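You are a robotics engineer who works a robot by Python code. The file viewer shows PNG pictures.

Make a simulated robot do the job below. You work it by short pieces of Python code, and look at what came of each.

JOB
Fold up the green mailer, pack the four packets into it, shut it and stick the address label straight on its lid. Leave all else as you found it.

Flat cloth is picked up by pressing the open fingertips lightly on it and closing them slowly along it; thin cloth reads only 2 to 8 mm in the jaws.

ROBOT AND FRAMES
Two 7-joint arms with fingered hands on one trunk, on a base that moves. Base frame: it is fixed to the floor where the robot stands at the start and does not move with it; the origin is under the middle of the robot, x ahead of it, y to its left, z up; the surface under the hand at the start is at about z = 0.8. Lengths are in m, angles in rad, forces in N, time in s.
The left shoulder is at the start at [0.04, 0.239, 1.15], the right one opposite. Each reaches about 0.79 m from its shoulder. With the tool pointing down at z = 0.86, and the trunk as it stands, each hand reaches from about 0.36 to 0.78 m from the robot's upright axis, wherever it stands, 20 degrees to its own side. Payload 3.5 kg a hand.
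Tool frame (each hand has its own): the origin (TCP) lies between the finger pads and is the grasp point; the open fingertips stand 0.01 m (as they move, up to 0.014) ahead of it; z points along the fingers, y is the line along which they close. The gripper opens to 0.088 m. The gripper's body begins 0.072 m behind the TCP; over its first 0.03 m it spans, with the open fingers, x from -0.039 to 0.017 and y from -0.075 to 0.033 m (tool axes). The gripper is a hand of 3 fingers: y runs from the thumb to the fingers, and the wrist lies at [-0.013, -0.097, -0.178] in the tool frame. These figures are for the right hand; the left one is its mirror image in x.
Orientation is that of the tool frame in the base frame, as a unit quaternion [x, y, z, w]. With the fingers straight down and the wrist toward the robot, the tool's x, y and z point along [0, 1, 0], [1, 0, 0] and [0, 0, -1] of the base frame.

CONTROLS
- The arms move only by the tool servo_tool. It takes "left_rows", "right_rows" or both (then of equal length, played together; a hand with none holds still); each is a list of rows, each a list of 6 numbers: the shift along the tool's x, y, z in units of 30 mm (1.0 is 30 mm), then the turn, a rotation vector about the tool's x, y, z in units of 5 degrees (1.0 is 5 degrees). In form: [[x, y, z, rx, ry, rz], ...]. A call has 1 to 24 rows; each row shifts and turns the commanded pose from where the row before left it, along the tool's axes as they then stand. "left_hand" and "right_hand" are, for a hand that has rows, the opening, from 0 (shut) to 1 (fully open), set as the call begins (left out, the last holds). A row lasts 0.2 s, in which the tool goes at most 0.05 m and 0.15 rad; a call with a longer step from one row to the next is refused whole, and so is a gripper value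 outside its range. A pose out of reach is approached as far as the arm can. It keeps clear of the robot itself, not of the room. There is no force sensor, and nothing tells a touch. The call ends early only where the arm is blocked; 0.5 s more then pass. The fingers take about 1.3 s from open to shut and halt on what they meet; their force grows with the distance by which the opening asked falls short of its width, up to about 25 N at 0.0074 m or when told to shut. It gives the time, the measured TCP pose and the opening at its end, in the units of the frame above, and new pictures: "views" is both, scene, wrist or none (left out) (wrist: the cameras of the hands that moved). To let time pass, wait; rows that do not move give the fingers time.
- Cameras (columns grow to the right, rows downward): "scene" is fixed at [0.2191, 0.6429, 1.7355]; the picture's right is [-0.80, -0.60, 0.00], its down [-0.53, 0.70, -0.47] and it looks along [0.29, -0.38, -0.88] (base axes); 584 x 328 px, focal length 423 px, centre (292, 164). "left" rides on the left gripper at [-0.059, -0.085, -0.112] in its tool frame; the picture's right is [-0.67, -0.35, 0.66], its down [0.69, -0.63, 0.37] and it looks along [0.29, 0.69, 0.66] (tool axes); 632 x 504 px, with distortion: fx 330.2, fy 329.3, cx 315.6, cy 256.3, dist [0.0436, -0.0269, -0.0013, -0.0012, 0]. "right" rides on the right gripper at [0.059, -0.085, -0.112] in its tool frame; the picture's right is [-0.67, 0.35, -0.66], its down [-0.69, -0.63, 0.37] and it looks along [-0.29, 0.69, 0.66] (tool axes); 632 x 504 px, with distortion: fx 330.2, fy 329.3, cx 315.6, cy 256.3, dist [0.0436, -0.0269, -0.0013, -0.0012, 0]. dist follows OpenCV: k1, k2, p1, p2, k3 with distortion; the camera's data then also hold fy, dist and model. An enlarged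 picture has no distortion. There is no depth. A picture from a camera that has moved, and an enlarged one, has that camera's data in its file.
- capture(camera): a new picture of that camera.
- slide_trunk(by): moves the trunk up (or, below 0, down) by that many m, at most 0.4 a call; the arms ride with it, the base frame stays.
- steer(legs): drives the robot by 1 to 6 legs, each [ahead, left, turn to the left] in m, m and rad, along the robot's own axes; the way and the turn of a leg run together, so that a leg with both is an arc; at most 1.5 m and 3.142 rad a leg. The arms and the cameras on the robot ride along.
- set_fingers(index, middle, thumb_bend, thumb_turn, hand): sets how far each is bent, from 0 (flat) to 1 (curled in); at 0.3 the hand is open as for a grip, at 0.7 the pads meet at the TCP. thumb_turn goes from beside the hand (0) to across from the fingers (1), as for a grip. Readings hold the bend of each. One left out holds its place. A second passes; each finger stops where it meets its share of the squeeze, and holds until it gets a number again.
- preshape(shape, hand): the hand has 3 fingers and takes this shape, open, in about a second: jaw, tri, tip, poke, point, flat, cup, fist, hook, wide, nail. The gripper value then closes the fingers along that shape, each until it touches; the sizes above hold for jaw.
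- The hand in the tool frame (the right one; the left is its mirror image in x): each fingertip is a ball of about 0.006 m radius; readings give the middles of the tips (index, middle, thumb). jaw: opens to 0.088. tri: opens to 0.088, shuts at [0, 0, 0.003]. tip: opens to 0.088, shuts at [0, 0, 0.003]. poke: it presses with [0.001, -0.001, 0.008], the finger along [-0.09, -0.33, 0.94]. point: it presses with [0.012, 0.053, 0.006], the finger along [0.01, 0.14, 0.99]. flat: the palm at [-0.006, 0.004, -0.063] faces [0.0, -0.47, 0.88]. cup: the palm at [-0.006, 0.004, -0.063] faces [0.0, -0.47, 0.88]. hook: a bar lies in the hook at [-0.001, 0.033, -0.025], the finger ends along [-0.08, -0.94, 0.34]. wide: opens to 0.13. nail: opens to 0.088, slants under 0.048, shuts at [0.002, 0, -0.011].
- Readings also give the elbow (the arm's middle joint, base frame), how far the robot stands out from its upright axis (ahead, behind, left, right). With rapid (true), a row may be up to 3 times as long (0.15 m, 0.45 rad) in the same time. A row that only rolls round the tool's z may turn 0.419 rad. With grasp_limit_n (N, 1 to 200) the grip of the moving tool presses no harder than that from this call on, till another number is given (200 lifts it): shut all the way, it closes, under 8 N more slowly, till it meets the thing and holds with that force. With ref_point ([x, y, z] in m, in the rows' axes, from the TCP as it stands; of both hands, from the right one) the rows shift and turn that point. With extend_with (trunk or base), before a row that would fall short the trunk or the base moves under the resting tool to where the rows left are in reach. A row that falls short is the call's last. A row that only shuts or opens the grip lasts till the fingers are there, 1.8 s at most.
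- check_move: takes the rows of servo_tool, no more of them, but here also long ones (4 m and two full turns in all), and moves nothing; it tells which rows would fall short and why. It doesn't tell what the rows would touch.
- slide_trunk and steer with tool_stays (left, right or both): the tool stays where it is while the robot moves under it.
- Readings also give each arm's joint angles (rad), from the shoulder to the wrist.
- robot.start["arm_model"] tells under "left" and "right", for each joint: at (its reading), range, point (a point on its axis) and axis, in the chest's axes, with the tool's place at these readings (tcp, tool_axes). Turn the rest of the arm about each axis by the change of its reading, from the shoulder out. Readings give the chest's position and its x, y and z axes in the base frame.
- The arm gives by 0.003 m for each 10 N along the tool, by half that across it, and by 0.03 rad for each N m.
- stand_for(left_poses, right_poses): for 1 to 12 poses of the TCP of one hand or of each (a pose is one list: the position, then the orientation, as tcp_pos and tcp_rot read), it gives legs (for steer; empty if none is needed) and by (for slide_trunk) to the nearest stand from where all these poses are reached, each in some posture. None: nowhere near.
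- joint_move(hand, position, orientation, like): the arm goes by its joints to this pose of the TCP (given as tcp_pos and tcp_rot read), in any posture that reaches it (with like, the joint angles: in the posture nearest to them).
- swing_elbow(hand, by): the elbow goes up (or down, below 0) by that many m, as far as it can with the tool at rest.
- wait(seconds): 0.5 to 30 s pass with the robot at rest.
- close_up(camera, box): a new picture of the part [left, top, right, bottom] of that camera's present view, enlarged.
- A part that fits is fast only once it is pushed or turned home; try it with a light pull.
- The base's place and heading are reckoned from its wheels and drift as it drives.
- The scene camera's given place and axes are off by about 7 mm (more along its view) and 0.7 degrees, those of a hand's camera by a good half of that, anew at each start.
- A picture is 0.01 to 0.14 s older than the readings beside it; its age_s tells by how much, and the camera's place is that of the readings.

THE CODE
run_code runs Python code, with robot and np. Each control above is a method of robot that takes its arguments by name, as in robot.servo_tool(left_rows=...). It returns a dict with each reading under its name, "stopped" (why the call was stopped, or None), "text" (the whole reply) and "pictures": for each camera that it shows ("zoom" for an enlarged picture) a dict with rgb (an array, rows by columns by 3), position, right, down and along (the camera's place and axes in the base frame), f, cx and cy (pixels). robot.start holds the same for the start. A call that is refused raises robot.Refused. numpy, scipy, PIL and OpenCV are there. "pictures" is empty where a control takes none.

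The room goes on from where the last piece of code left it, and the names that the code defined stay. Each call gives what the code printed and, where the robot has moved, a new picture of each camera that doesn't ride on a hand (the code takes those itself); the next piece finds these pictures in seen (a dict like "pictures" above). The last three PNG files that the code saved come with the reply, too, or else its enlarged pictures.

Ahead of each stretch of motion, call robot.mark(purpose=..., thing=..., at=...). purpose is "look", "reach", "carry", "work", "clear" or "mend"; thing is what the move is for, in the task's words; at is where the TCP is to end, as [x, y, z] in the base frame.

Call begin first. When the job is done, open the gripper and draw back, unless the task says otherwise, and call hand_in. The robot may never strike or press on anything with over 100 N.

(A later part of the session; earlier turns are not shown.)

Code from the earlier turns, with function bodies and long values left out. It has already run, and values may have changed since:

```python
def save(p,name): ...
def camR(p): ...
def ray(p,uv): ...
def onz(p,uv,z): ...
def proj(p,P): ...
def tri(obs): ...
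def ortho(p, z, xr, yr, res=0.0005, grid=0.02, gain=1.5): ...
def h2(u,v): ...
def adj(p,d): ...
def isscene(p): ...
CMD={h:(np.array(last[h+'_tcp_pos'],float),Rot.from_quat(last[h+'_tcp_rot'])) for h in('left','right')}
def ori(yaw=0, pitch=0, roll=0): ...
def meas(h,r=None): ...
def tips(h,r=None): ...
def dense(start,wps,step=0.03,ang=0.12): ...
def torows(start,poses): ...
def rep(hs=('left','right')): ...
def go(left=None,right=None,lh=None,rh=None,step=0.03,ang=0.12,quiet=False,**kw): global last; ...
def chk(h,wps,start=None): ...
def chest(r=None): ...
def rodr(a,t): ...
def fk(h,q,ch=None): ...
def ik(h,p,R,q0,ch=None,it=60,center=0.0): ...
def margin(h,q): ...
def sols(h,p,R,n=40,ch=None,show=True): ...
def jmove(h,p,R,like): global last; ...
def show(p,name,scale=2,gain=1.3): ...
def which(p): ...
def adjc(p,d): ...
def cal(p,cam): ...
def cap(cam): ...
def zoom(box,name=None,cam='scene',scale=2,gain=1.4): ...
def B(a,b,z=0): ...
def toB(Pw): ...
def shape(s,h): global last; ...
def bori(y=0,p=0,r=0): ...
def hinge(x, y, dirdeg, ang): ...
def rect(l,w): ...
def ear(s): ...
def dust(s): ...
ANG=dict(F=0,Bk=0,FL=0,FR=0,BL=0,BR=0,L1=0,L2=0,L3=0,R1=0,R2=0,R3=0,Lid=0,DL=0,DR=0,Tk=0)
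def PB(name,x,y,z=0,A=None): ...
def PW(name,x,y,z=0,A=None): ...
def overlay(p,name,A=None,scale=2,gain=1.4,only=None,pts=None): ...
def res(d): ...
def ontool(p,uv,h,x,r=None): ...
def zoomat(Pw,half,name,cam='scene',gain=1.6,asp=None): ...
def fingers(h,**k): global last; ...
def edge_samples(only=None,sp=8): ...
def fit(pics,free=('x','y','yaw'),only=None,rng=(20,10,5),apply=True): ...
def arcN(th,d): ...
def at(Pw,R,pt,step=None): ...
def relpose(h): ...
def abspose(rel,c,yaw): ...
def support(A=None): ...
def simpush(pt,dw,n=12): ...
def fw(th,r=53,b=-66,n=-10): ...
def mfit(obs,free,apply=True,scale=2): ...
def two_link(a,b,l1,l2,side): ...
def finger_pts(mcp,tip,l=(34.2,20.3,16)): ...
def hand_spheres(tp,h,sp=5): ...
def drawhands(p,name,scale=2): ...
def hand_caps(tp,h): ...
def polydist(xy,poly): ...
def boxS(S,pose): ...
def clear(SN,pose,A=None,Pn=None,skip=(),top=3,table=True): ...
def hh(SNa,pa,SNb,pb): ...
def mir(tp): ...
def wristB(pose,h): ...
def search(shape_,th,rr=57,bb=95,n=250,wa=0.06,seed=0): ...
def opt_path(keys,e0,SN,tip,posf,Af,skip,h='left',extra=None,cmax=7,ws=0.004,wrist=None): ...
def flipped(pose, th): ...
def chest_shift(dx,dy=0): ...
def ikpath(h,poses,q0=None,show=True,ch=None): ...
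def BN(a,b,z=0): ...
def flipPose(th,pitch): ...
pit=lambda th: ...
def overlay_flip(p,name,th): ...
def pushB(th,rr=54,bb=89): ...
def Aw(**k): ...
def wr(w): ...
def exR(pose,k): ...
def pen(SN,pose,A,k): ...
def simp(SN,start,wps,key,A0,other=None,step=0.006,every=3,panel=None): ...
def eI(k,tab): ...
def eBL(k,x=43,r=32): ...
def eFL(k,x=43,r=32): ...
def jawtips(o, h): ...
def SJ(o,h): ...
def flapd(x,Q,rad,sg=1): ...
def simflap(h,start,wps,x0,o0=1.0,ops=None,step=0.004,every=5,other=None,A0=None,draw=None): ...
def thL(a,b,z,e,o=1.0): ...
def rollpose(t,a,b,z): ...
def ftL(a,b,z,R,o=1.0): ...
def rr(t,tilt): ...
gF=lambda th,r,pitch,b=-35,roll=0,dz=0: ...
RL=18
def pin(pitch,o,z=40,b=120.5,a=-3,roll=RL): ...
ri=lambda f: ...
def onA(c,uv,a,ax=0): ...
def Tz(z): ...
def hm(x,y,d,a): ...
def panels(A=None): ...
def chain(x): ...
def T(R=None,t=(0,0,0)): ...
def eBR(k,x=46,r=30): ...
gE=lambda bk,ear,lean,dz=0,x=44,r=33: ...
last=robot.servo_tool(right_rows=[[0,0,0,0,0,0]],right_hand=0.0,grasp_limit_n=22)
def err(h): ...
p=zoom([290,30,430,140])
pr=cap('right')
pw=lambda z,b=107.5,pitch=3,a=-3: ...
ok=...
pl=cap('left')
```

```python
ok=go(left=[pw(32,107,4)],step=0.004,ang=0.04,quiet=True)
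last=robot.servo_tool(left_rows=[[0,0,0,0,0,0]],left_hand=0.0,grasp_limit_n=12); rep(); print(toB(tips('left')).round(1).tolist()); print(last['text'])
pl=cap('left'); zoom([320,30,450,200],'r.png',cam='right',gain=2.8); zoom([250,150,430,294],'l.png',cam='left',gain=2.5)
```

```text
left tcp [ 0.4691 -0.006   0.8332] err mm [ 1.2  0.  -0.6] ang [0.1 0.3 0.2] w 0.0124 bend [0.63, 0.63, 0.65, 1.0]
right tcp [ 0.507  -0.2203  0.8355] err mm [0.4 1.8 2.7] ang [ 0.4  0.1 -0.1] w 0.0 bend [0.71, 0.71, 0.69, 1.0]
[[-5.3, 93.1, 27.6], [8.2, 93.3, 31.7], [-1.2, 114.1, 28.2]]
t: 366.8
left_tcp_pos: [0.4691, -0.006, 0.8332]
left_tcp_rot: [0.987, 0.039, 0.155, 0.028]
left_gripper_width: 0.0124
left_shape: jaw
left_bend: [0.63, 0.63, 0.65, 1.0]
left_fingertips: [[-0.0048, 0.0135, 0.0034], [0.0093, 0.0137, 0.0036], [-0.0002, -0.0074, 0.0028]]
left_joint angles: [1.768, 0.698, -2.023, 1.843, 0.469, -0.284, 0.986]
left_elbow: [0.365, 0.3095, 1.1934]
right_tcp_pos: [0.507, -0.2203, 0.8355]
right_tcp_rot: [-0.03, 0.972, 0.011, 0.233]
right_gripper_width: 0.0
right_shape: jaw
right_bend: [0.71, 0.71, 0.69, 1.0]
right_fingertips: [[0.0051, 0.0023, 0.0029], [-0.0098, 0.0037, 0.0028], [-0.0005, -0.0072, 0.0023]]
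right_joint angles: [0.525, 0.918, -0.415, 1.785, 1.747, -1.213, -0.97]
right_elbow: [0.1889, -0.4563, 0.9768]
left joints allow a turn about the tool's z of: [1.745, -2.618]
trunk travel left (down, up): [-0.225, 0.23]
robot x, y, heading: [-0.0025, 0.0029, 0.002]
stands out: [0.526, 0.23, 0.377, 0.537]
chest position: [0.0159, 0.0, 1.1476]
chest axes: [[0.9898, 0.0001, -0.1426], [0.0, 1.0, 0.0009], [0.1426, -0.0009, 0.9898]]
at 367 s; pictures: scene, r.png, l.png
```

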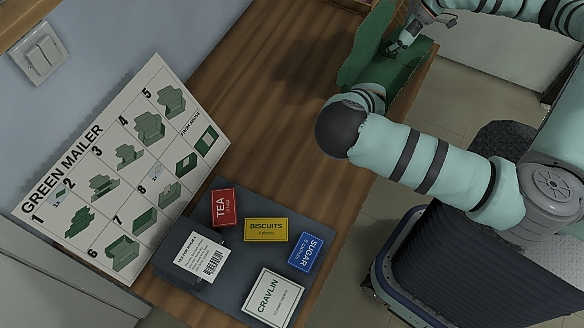

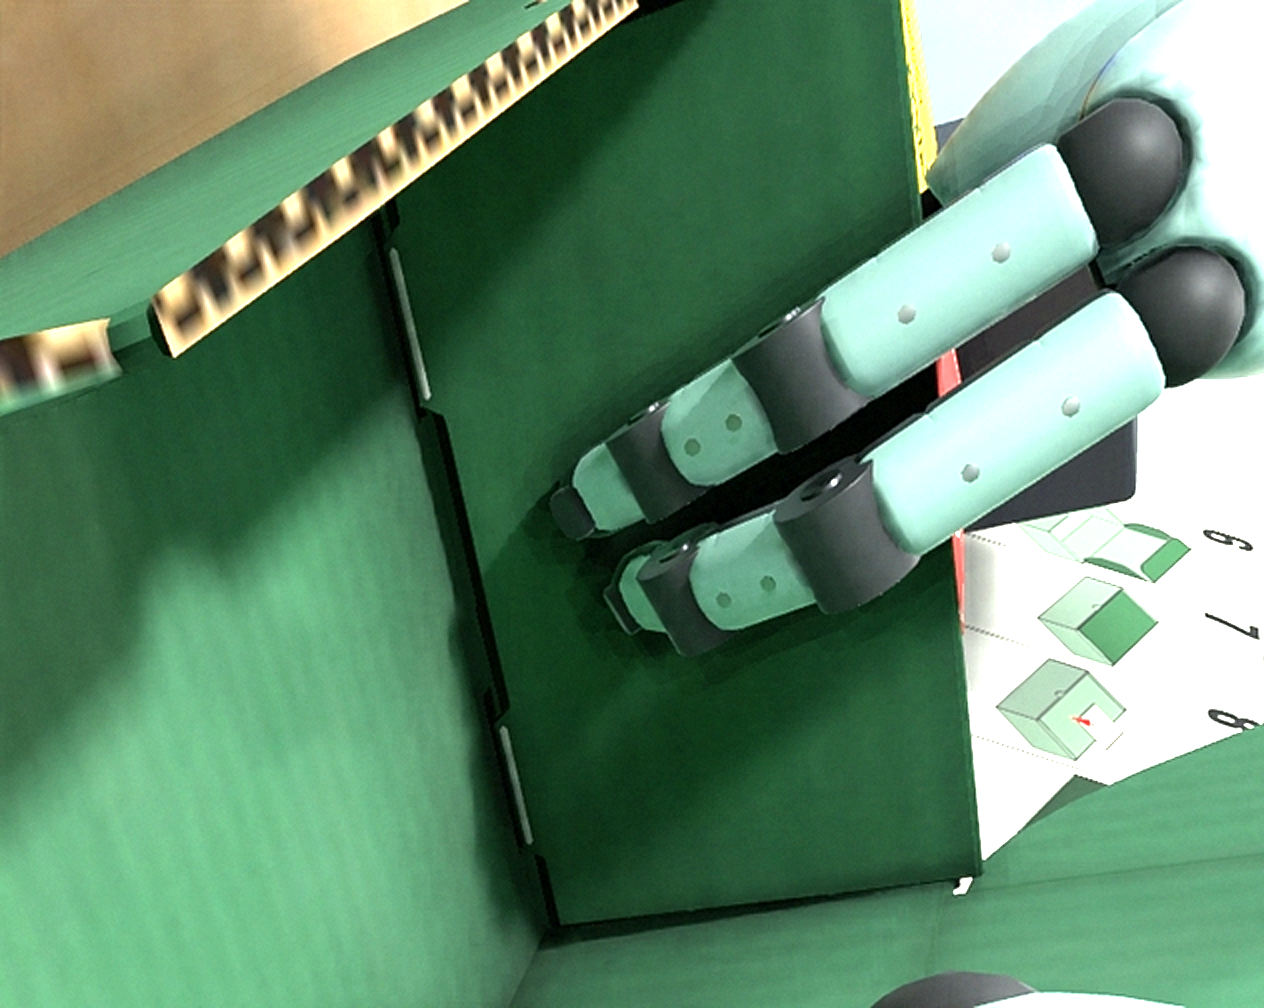

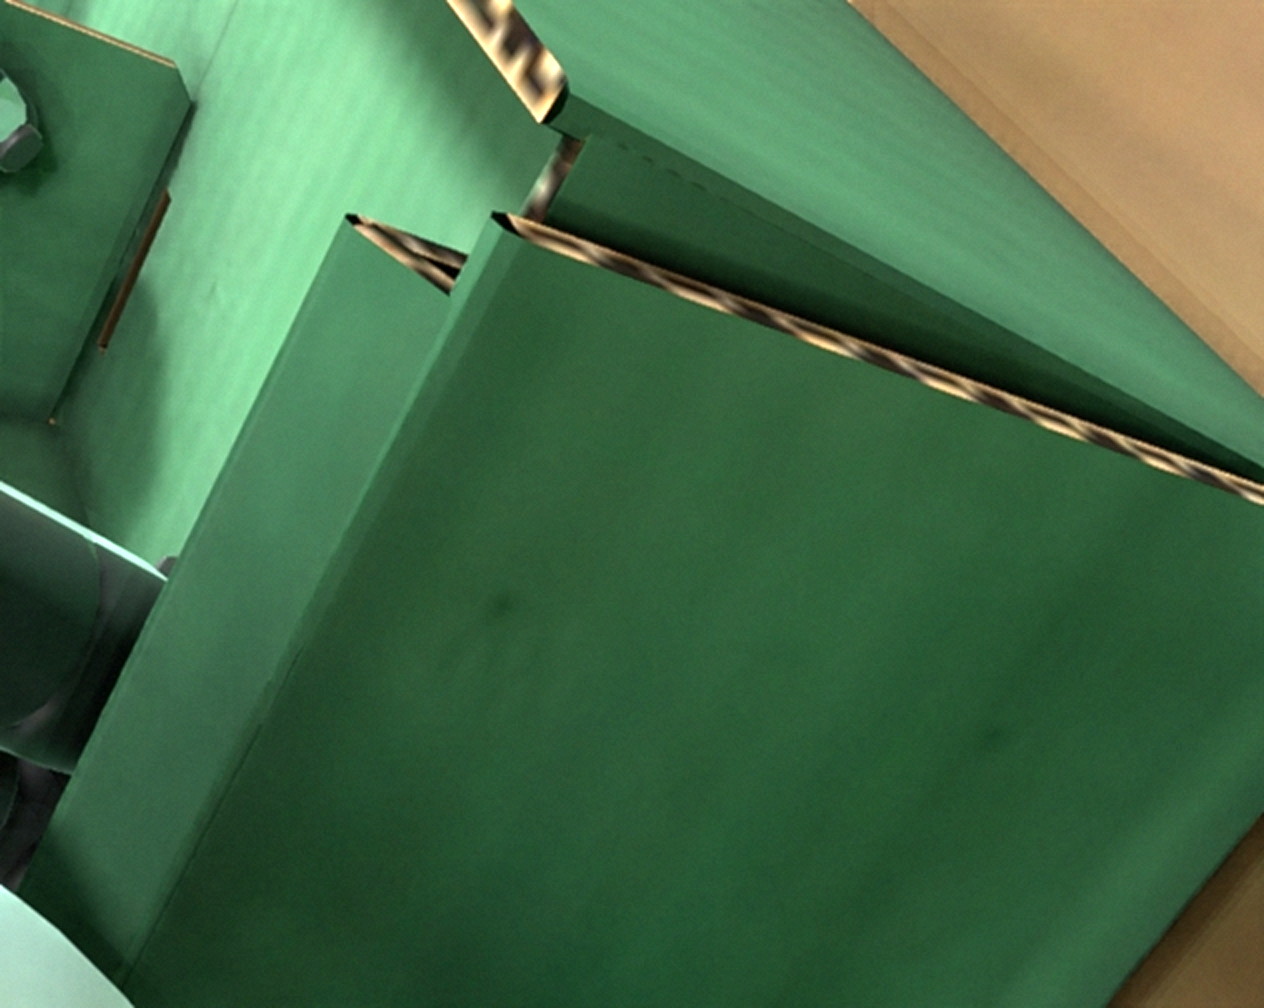

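```python
zr=zoom([345,125,405,173],'r.png',cam='right',gain=4.0)
zr2=zoom([330,65,390,113],'r2.png',cam='right',gain=4.0)
zl=zoom([285,160,345,208],'l.png',cam='left',gain=2.5)
print(toB(zr['position']),toB(zl['position']))
```

```text
[ -82.4198 -191.5976  100.0842] [-95.2053 199.0697 115.3538]
at 367 s; pictures: r.png, r2.png, l.png
```

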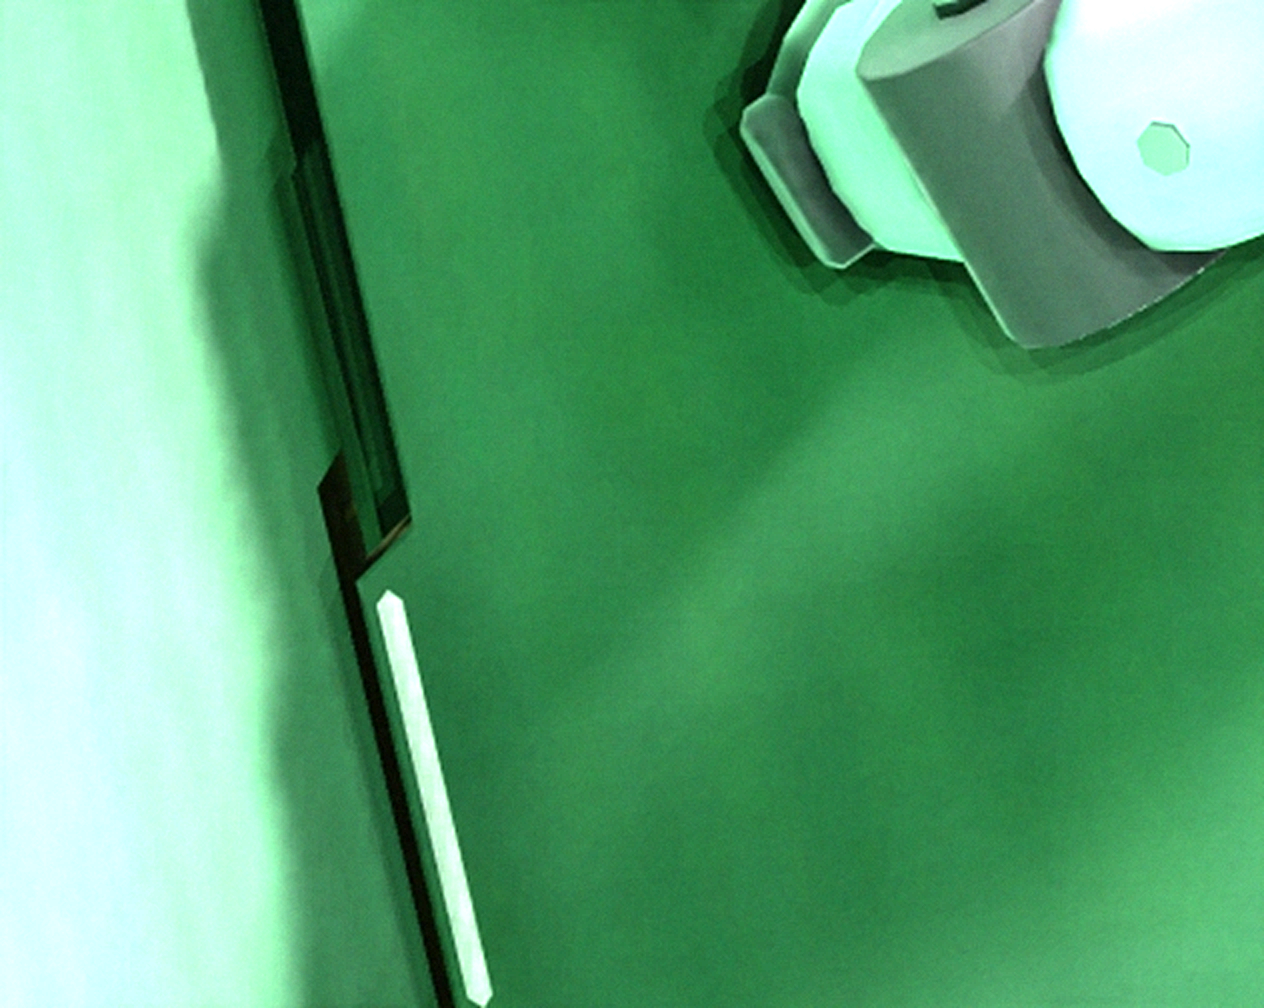

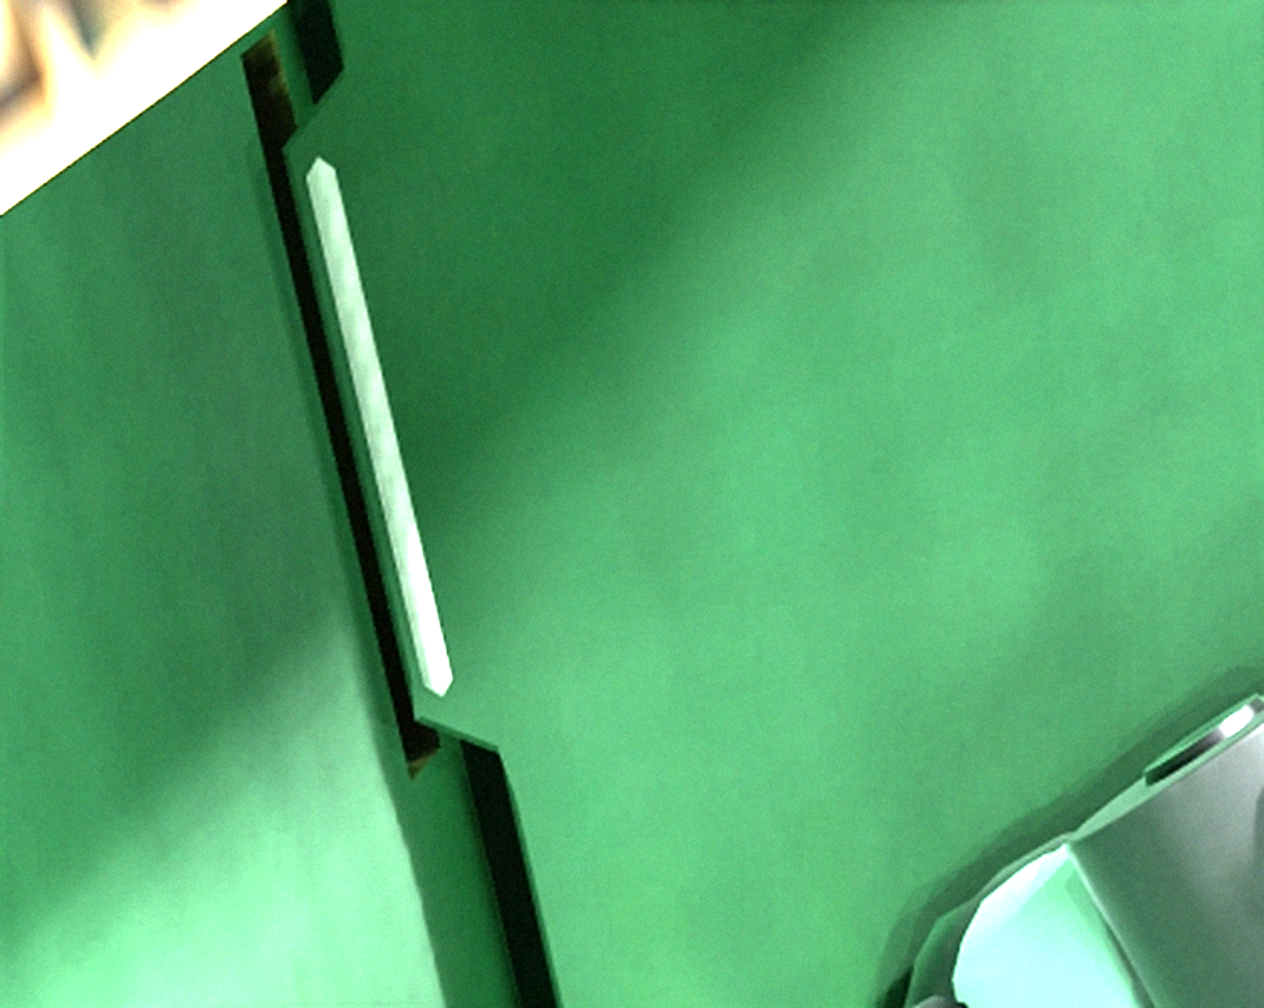

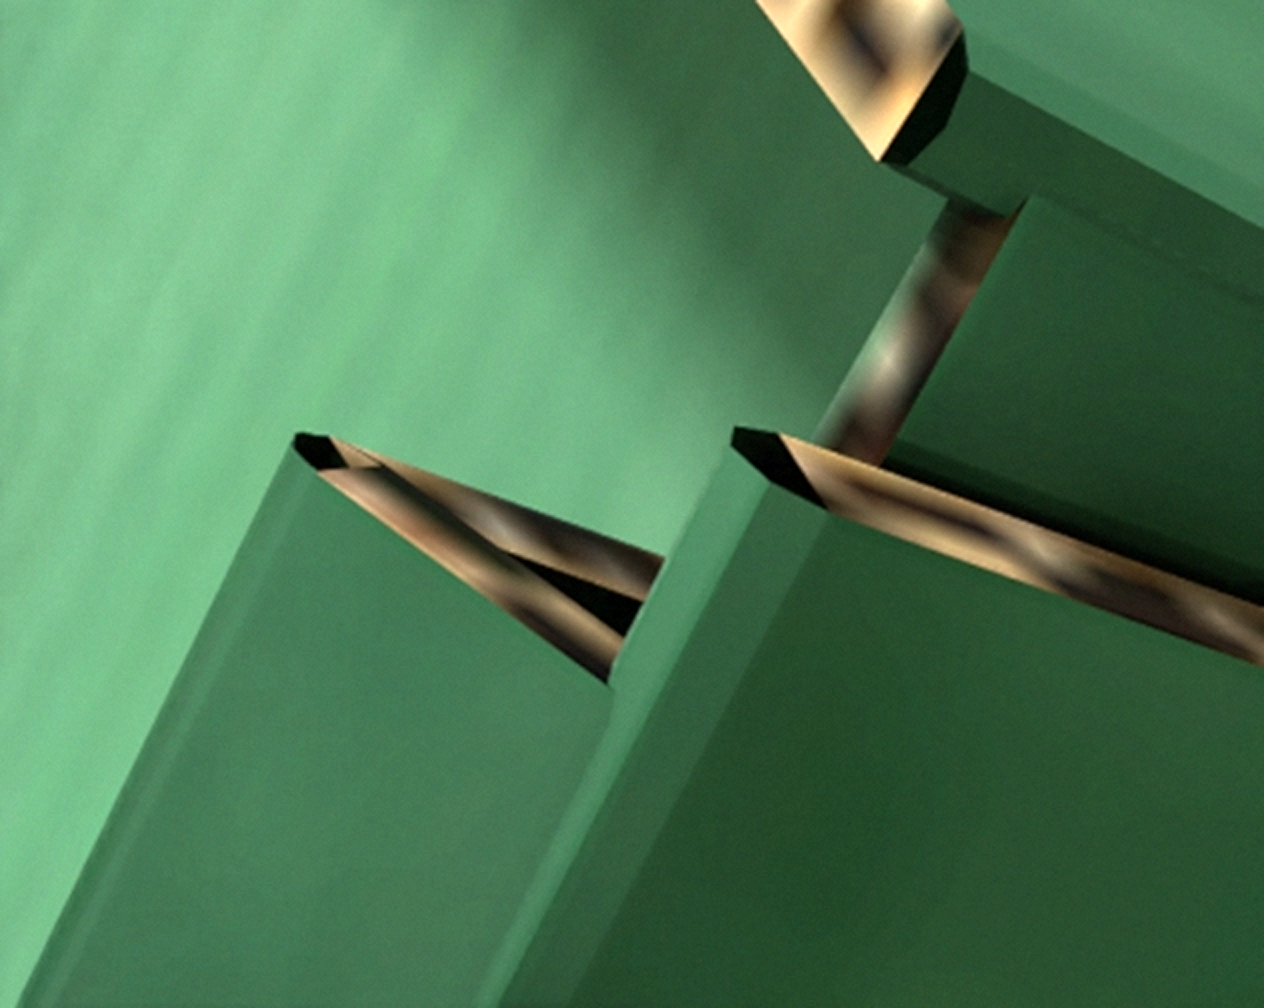

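```python
def txt(r=None):
    r=r or last
    L=[l for l in r['text'].split('\n') if not any(l.startswith(k) for k in ('t:','left_','right_','left joints','right joints','trunk travel','robot x','stands out','chest '))]
    if L: print('TEXT',L)
ok=go(left=[pw(24,107,4)],step=0.003); txt(); print(toB(tips('left')).round(1).tolist())
zr2=zoom([330,65,390,113],'r2.png',cam='right',gain=4.0)
zl=zoom([250,150,430,294],'l.png',cam='left',gain=2.5)
```

```text
left tcp [ 0.4676 -0.0061  0.8306] err mm [-0.3 -0.1  4.8] ang [-0.   0.2  0.3] w 0.013 bend [0.66, 0.65, 0.65, 1.0]
[[-7.8, 95.5, 24.4], [5.9, 94.9, 30.7], [-3.1, 113.6, 27.1]]
at 368 s; pictures: scene, r2.png, l.png
```

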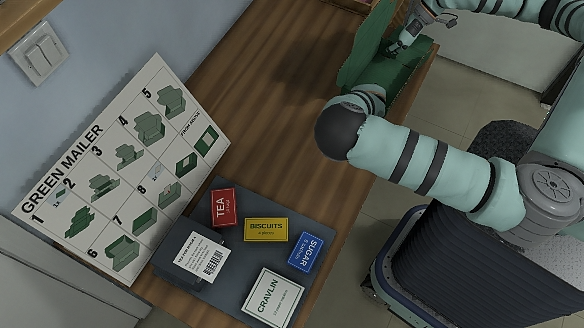

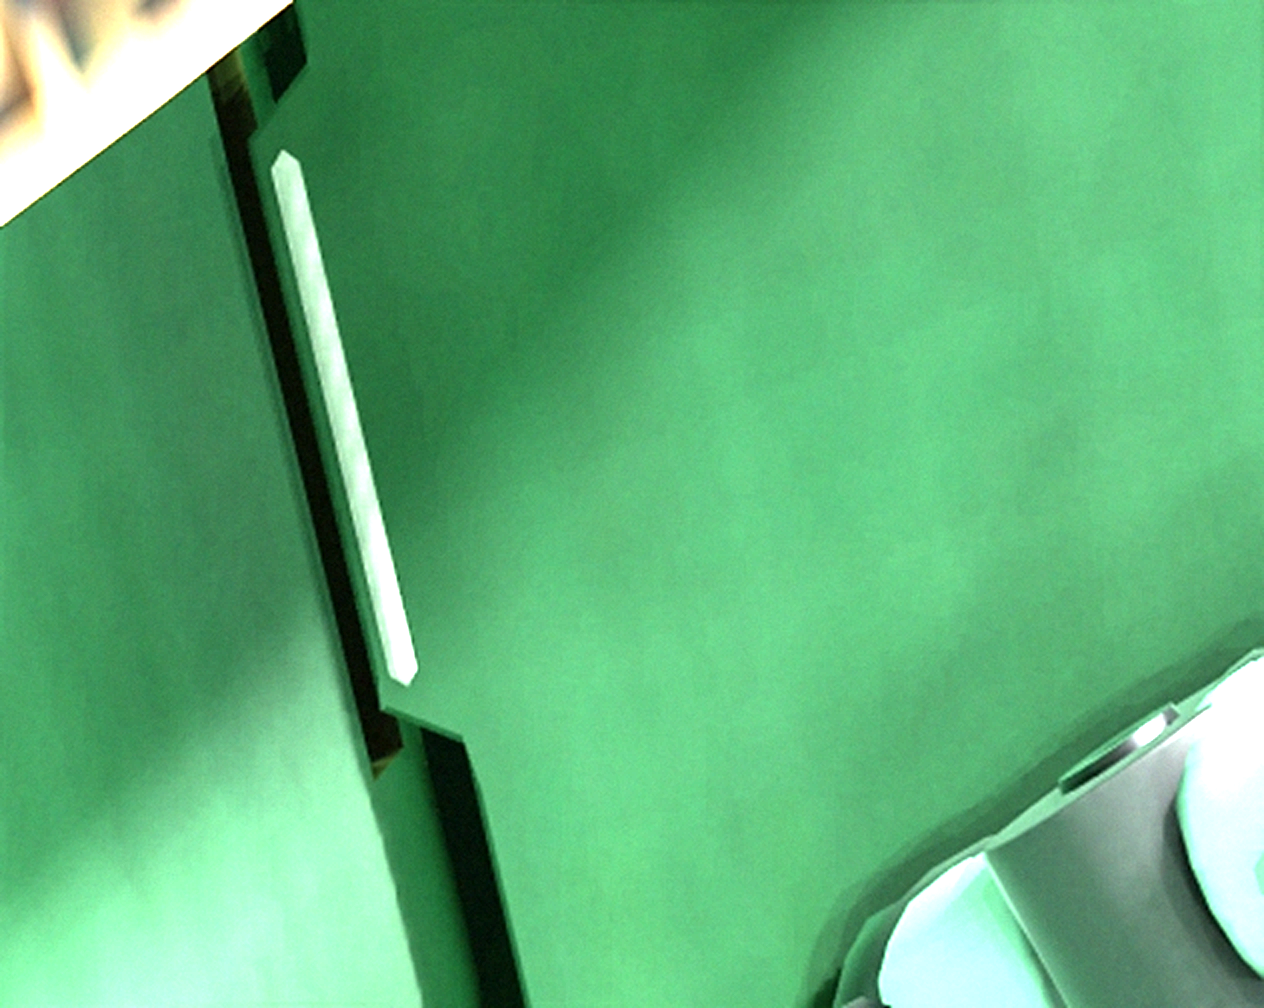

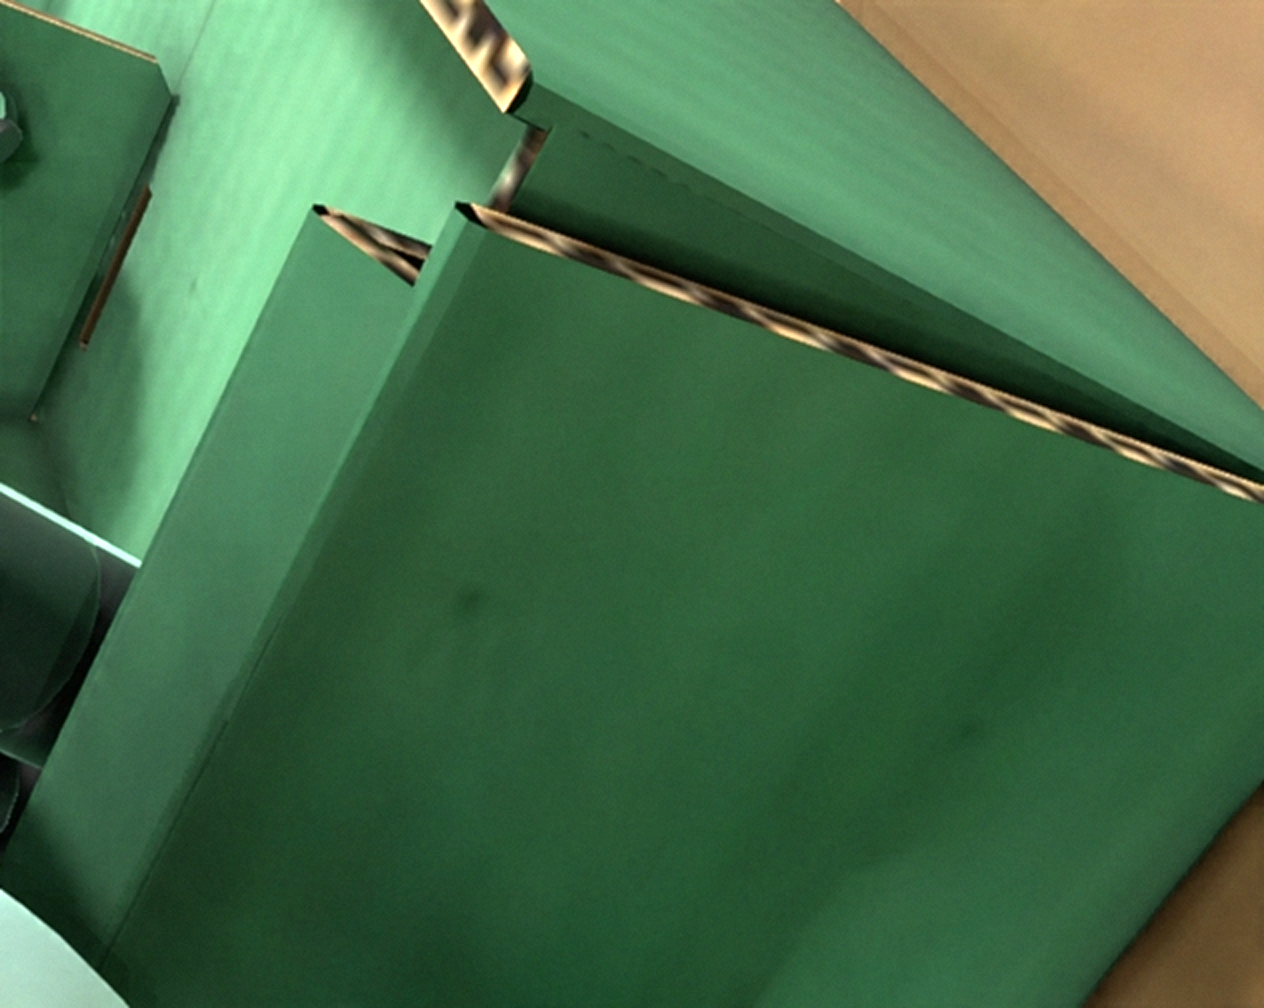

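```python
ok=go(left=[pw(23,107,4,a=-3),pw(17,107,4)],lh=0.0,step=0.003,grasp_limit_n=200); txt(); print(toB(tips('left')).round(1).tolist())
zr2=zoom([330,65,390,113],'r2.png',cam='right',gain=4.0)
zl=zoom([250,150,430,294],'l.png',cam='left',gain=2.5)
```

```text
left tcp [ 0.4668 -0.0054  0.8276] err mm [-1.1  0.6  8.8] ang [-0.1  0.   0.4] w 0.0102 bend [0.68, 0.67, 0.67, 1.0]
[[-10.0, 97.6, 23.3], [5.3, 96.6, 28.0], [-2.1, 113.1, 26.4]]
at 369 s; pictures: scene, r2.png, l.png
```

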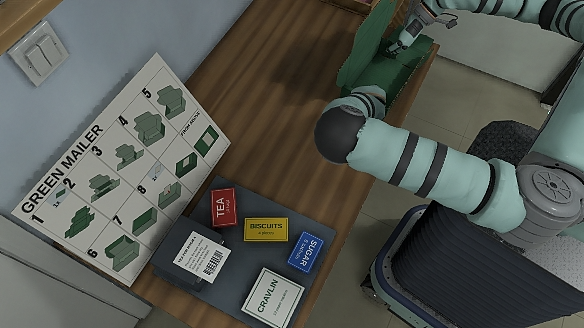

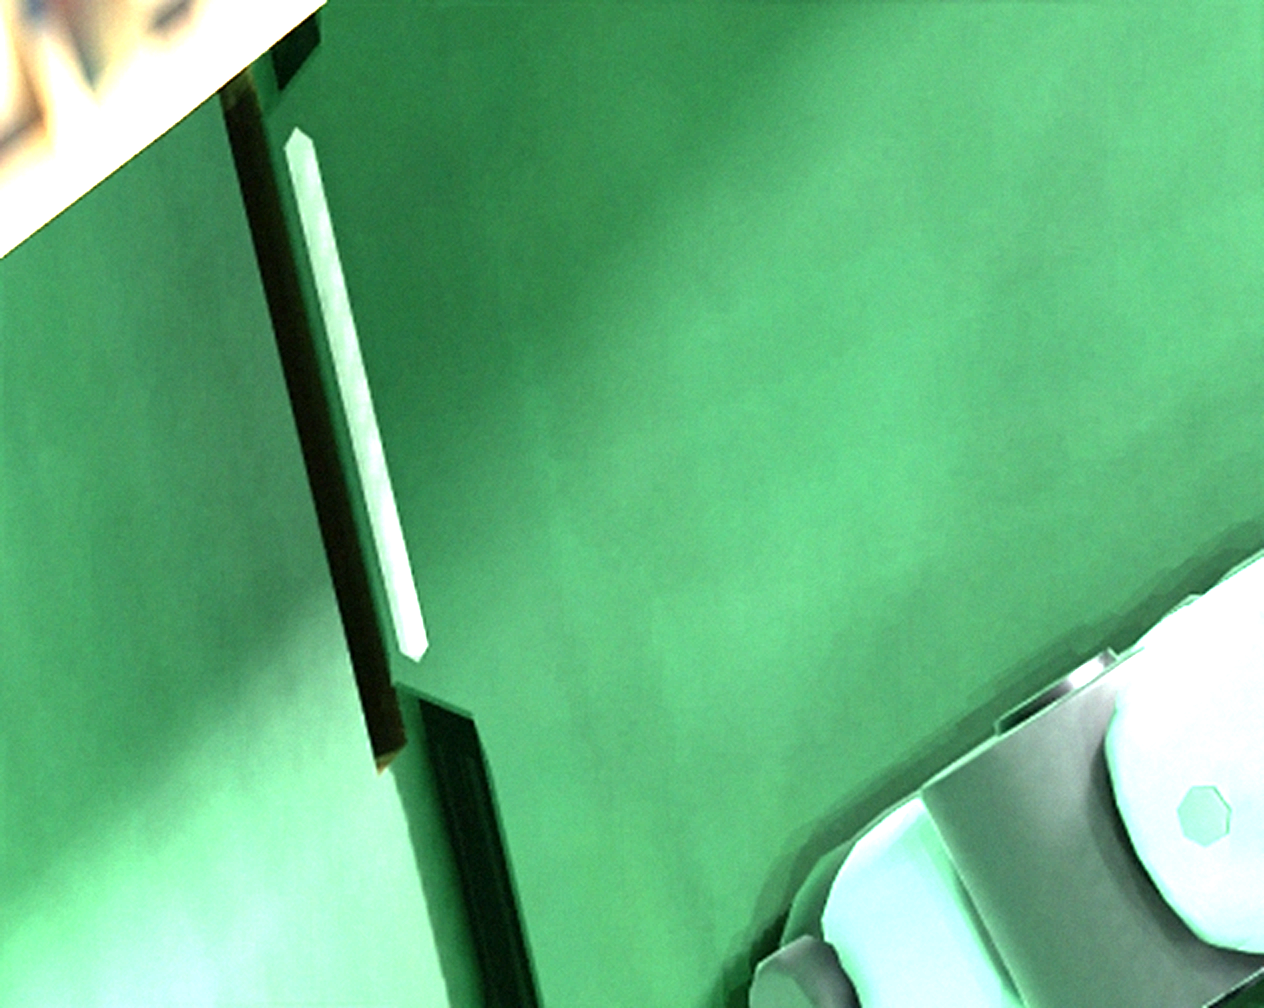

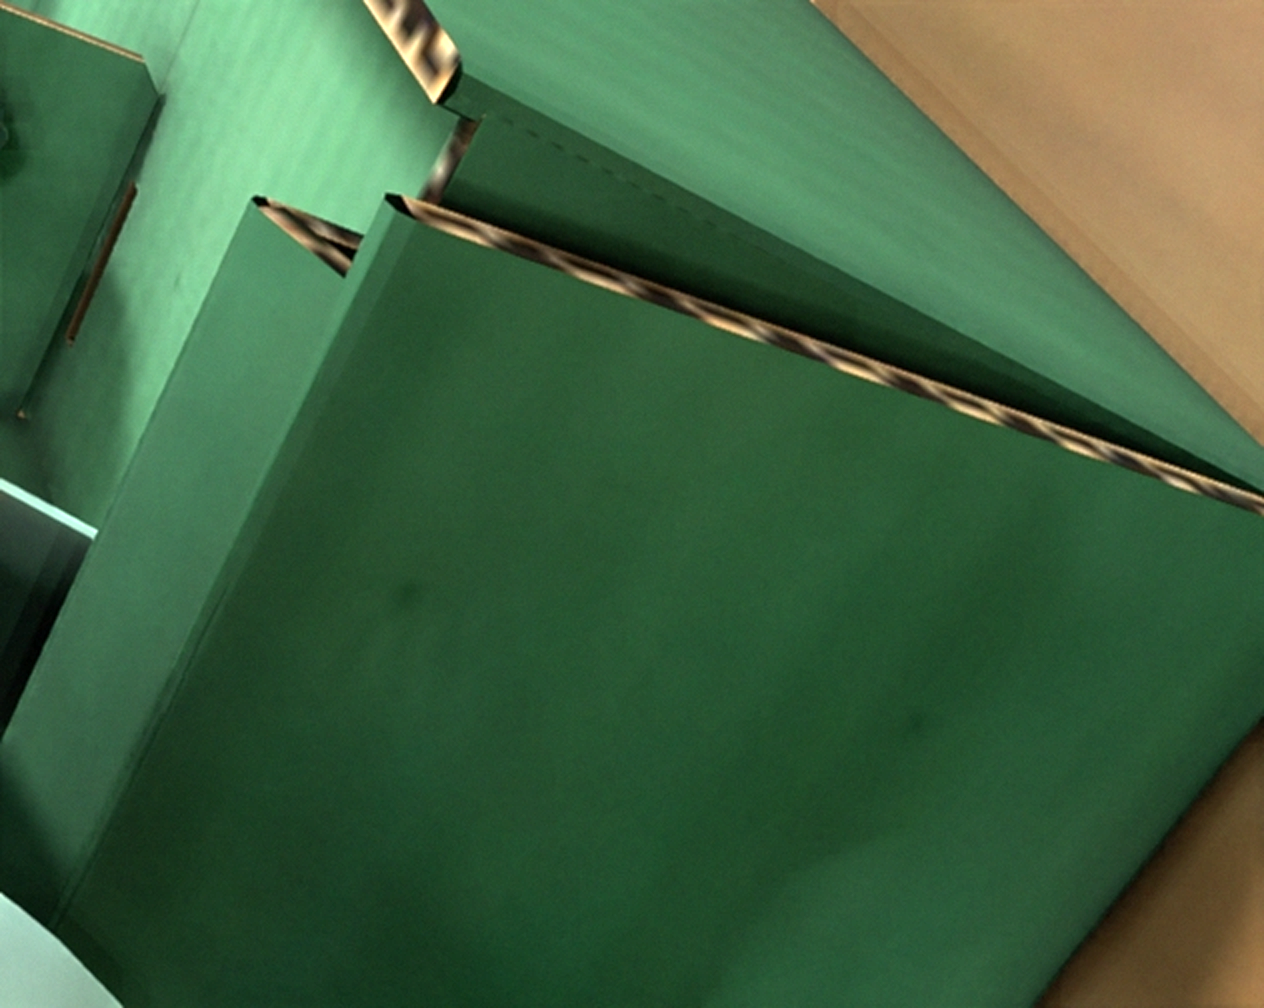

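```python
ANG.update(L1=90,L2=45,L3=135,FL=90,BL=90,F=80.5)
def pw2(a,z,lean,pitch=5,b=107): return (B(a,b,z),bori(-90,pitch,lean))
for lean in (26,32,38):
    for z_ in (32,28,24,20,16):
        print(lean,z_,clear(SJ(0.1,'left'),pw2(8,z_,lean),skip=[('idx3','L3'),('mid3','L3'),('th2','L1'),('th2','FL'),('th2','BL'),('idx3','FL'),('idx3','BL'),('mid3','BL'),('mid3','FL'),('idx3','L1'),('mid3','L1'),('th2','L3')],top=5))
ikpath('left',[pw2(8,30,32),pw2(8,20,32)]);
```

```text
26 32 [(5.4, 'th1', 'L1'), (6.9, 'th1', 'BL'), (9.7, 'th1', 'L2'), (10.0, 'th1', 'L3'), (10.8, 'th1', 'FL')]
26 28 [(5.4, 'th1', 'L1'), (6.9, 'th1', 'BL'), (7.7, 'palm', 'L2'), (8.2, 'palm', 'L3'), (10.5, 'th1', 'FL')]
26 24 [(3.9, 'palm', 'L2'), (4.2, 'palm', 'L3'), (5.4, 'th1', 'L1'), (6.9, 'th1', 'BL'), (10.2, 'th1', 'FL')]
26 20 [(0.2, 'palm', 'L2'), (0.3, 'palm', 'L3'), (5.4, 'th1', 'L1'), (6.9, 'th1', 'BL'), (9.2, 'idx3', 'base')]
26 16 [(-3.5, 'palm', 'L3'), (-3.3, 'palm', 'L2'), (2.5, 'palm', 'L1'), (5.2, 'idx3', 'base'), (6.9, 'th1', 'BL')]
32 32 [(5.3, 'th1', 'L1'), (7.3, 'th1', 'BL'), (8.1, 'palm', 'L2'), (8.5, 'palm', 'L3'), (9.6, 'th1', 'FL')]
32 28 [(4.3, 'palm', 'L2'), (4.6, 'palm', 'L3'), (5.3, 'th1', 'L1'), (7.3, 'th1', 'BL'), (9.3, 'th1', 'FL')]
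32 24 [(0.6, 'palm', 'L2'), (0.7, 'palm', 'L3'), (5.3, 'th1', 'L1'), (7.3, 'th1', 'BL'), (8.7, 'thb', 'FL')]
32 20 [(-3.1, 'palm', 'L3'), (-2.9, 'palm', 'L2'), (2.9, 'palm', 'L1'), (5.6, 'palm', 'FL'), (7.3, 'th1', 'BL')]
32 16 [(-6.7, 'palm', 'L3'), (-5.9, 'palm', 'L2'), (-0.4, 'palm', 'L1'), (2.2, 'palm', 'FL'), (4.9, 'idx3', 'base')]
38 32 [(4.1, 'palm', 'L2'), (4.4, 'palm', 'L3'), (5.2, 'th1', 'L1'), (7.7, 'th1', 'BL'), (8.5, 'th1', 'FL')]
38 28 [(0.5, 'palm', 'L2'), (0.5, 'palm', 'L3'), (5.2, 'th1', 'L1'), (7.2, 'palm', 'FL'), (7.7, 'th1', 'BL')]
38 24 [(-3.3, 'palm', 'L3'), (-2.9, 'palm', 'L2'), (2.8, 'palm', 'L1'), (3.7, 'palm', 'FL'), (7.7, 'th1', 'BL')]
38 20 [(-6.8, 'palm', 'L3'), (-5.9, 'palm', 'L2'), (-0.4, 'palm', 'L1'), (0.4, 'palm', 'FL'), (7.7, 'th1', 'BL')]
38 16 [(-9.8, 'palm', 'L2'), (-9.6, 'palm', 'L3'), (-3.9, 'palm', 'L1'), (-3.3, 'palm', 'FL'), (4.7, 'idx3', 'base')]
  q [ 1.55  0.75 -1.83  1.91  0.31 -0.59  0.94] e 0.000 m 0.60 elb [0.36 0.34 1.14]
  q [ 1.5   0.74 -1.81  1.89  0.31 -0.59  0.91] e 0.000 m 0.62 elb [0.35 0.34 1.12]
at 369 s; pictures: none, as the robot has not moved
```

```python
robot.mark(purpose='work',thing='green mailer',at=[float(v) for v in pw2(3,20,34)[0]])
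ok=go(left=[pw2(-3,26,18,4,107.5)],step=0.005,lh=0.0,grasp_limit_n=5)
ok=ok and go(left=[pw2(3,30,33,5,107.5)],step=0.004,ang=0.07); txt(); print(toB(tips('left')).round(1).tolist())
for z_ in (25,21):
    ok=ok and go(left=[pw2(3,z_,33,5,107.5)],step=0.003); txt(); print(toB(tips('left')).round(1).tolist())
    if np.linalg.norm(err('left'))>7: break
zr2=zoom([330,65,390,113],'r2.png',cam='right',gain=4.0)
zr=zoom([290,0,510,220],'r.png',cam='right',gain=2.2)
pl=cap('left'); show(pl,'l.png',gain=2.0)
```

```text
left tcp [ 0.4671 -0.0048  0.8298] err mm [-0.8  0.7  2. ] ang [0.3 0.3 0.1] w 0.011 bend [0.66, 0.65, 0.67, 1.0]
left tcp [ 0.4741 -0.0045  0.8323] err mm [0.2 0.6 0.5] ang [0.2 0.3 0.2] w 0.011 bend [0.66, 0.64, 0.66, 1.0]
[[1.3, 96.7, 26.0], [12.4, 96.1, 34.0], [5.9, 115.5, 28.6]]
left tcp [ 0.4734 -0.0046  0.8282] err mm [-0.5  0.5  1.4] ang [0.1 0.3 0.2] w 0.0107 bend [0.66, 0.64, 0.66, 1.0]
[[0.6, 96.6, 21.9], [11.5, 95.7, 30.2], [5.3, 116.3, 26.5]]
left tcp [ 0.4729 -0.0041  0.8245] err mm [-1.   1.   1.7] ang [0.1 0.1 0.2] w 0.0099 bend [0.66, 0.65, 0.67, 1.0]
[[0.2, 97.2, 18.2], [11.0, 96.2, 26.6], [6.6, 116.8, 21.9]]
at 373 s; pictures: scene, r2.png, r.png, l.png
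```

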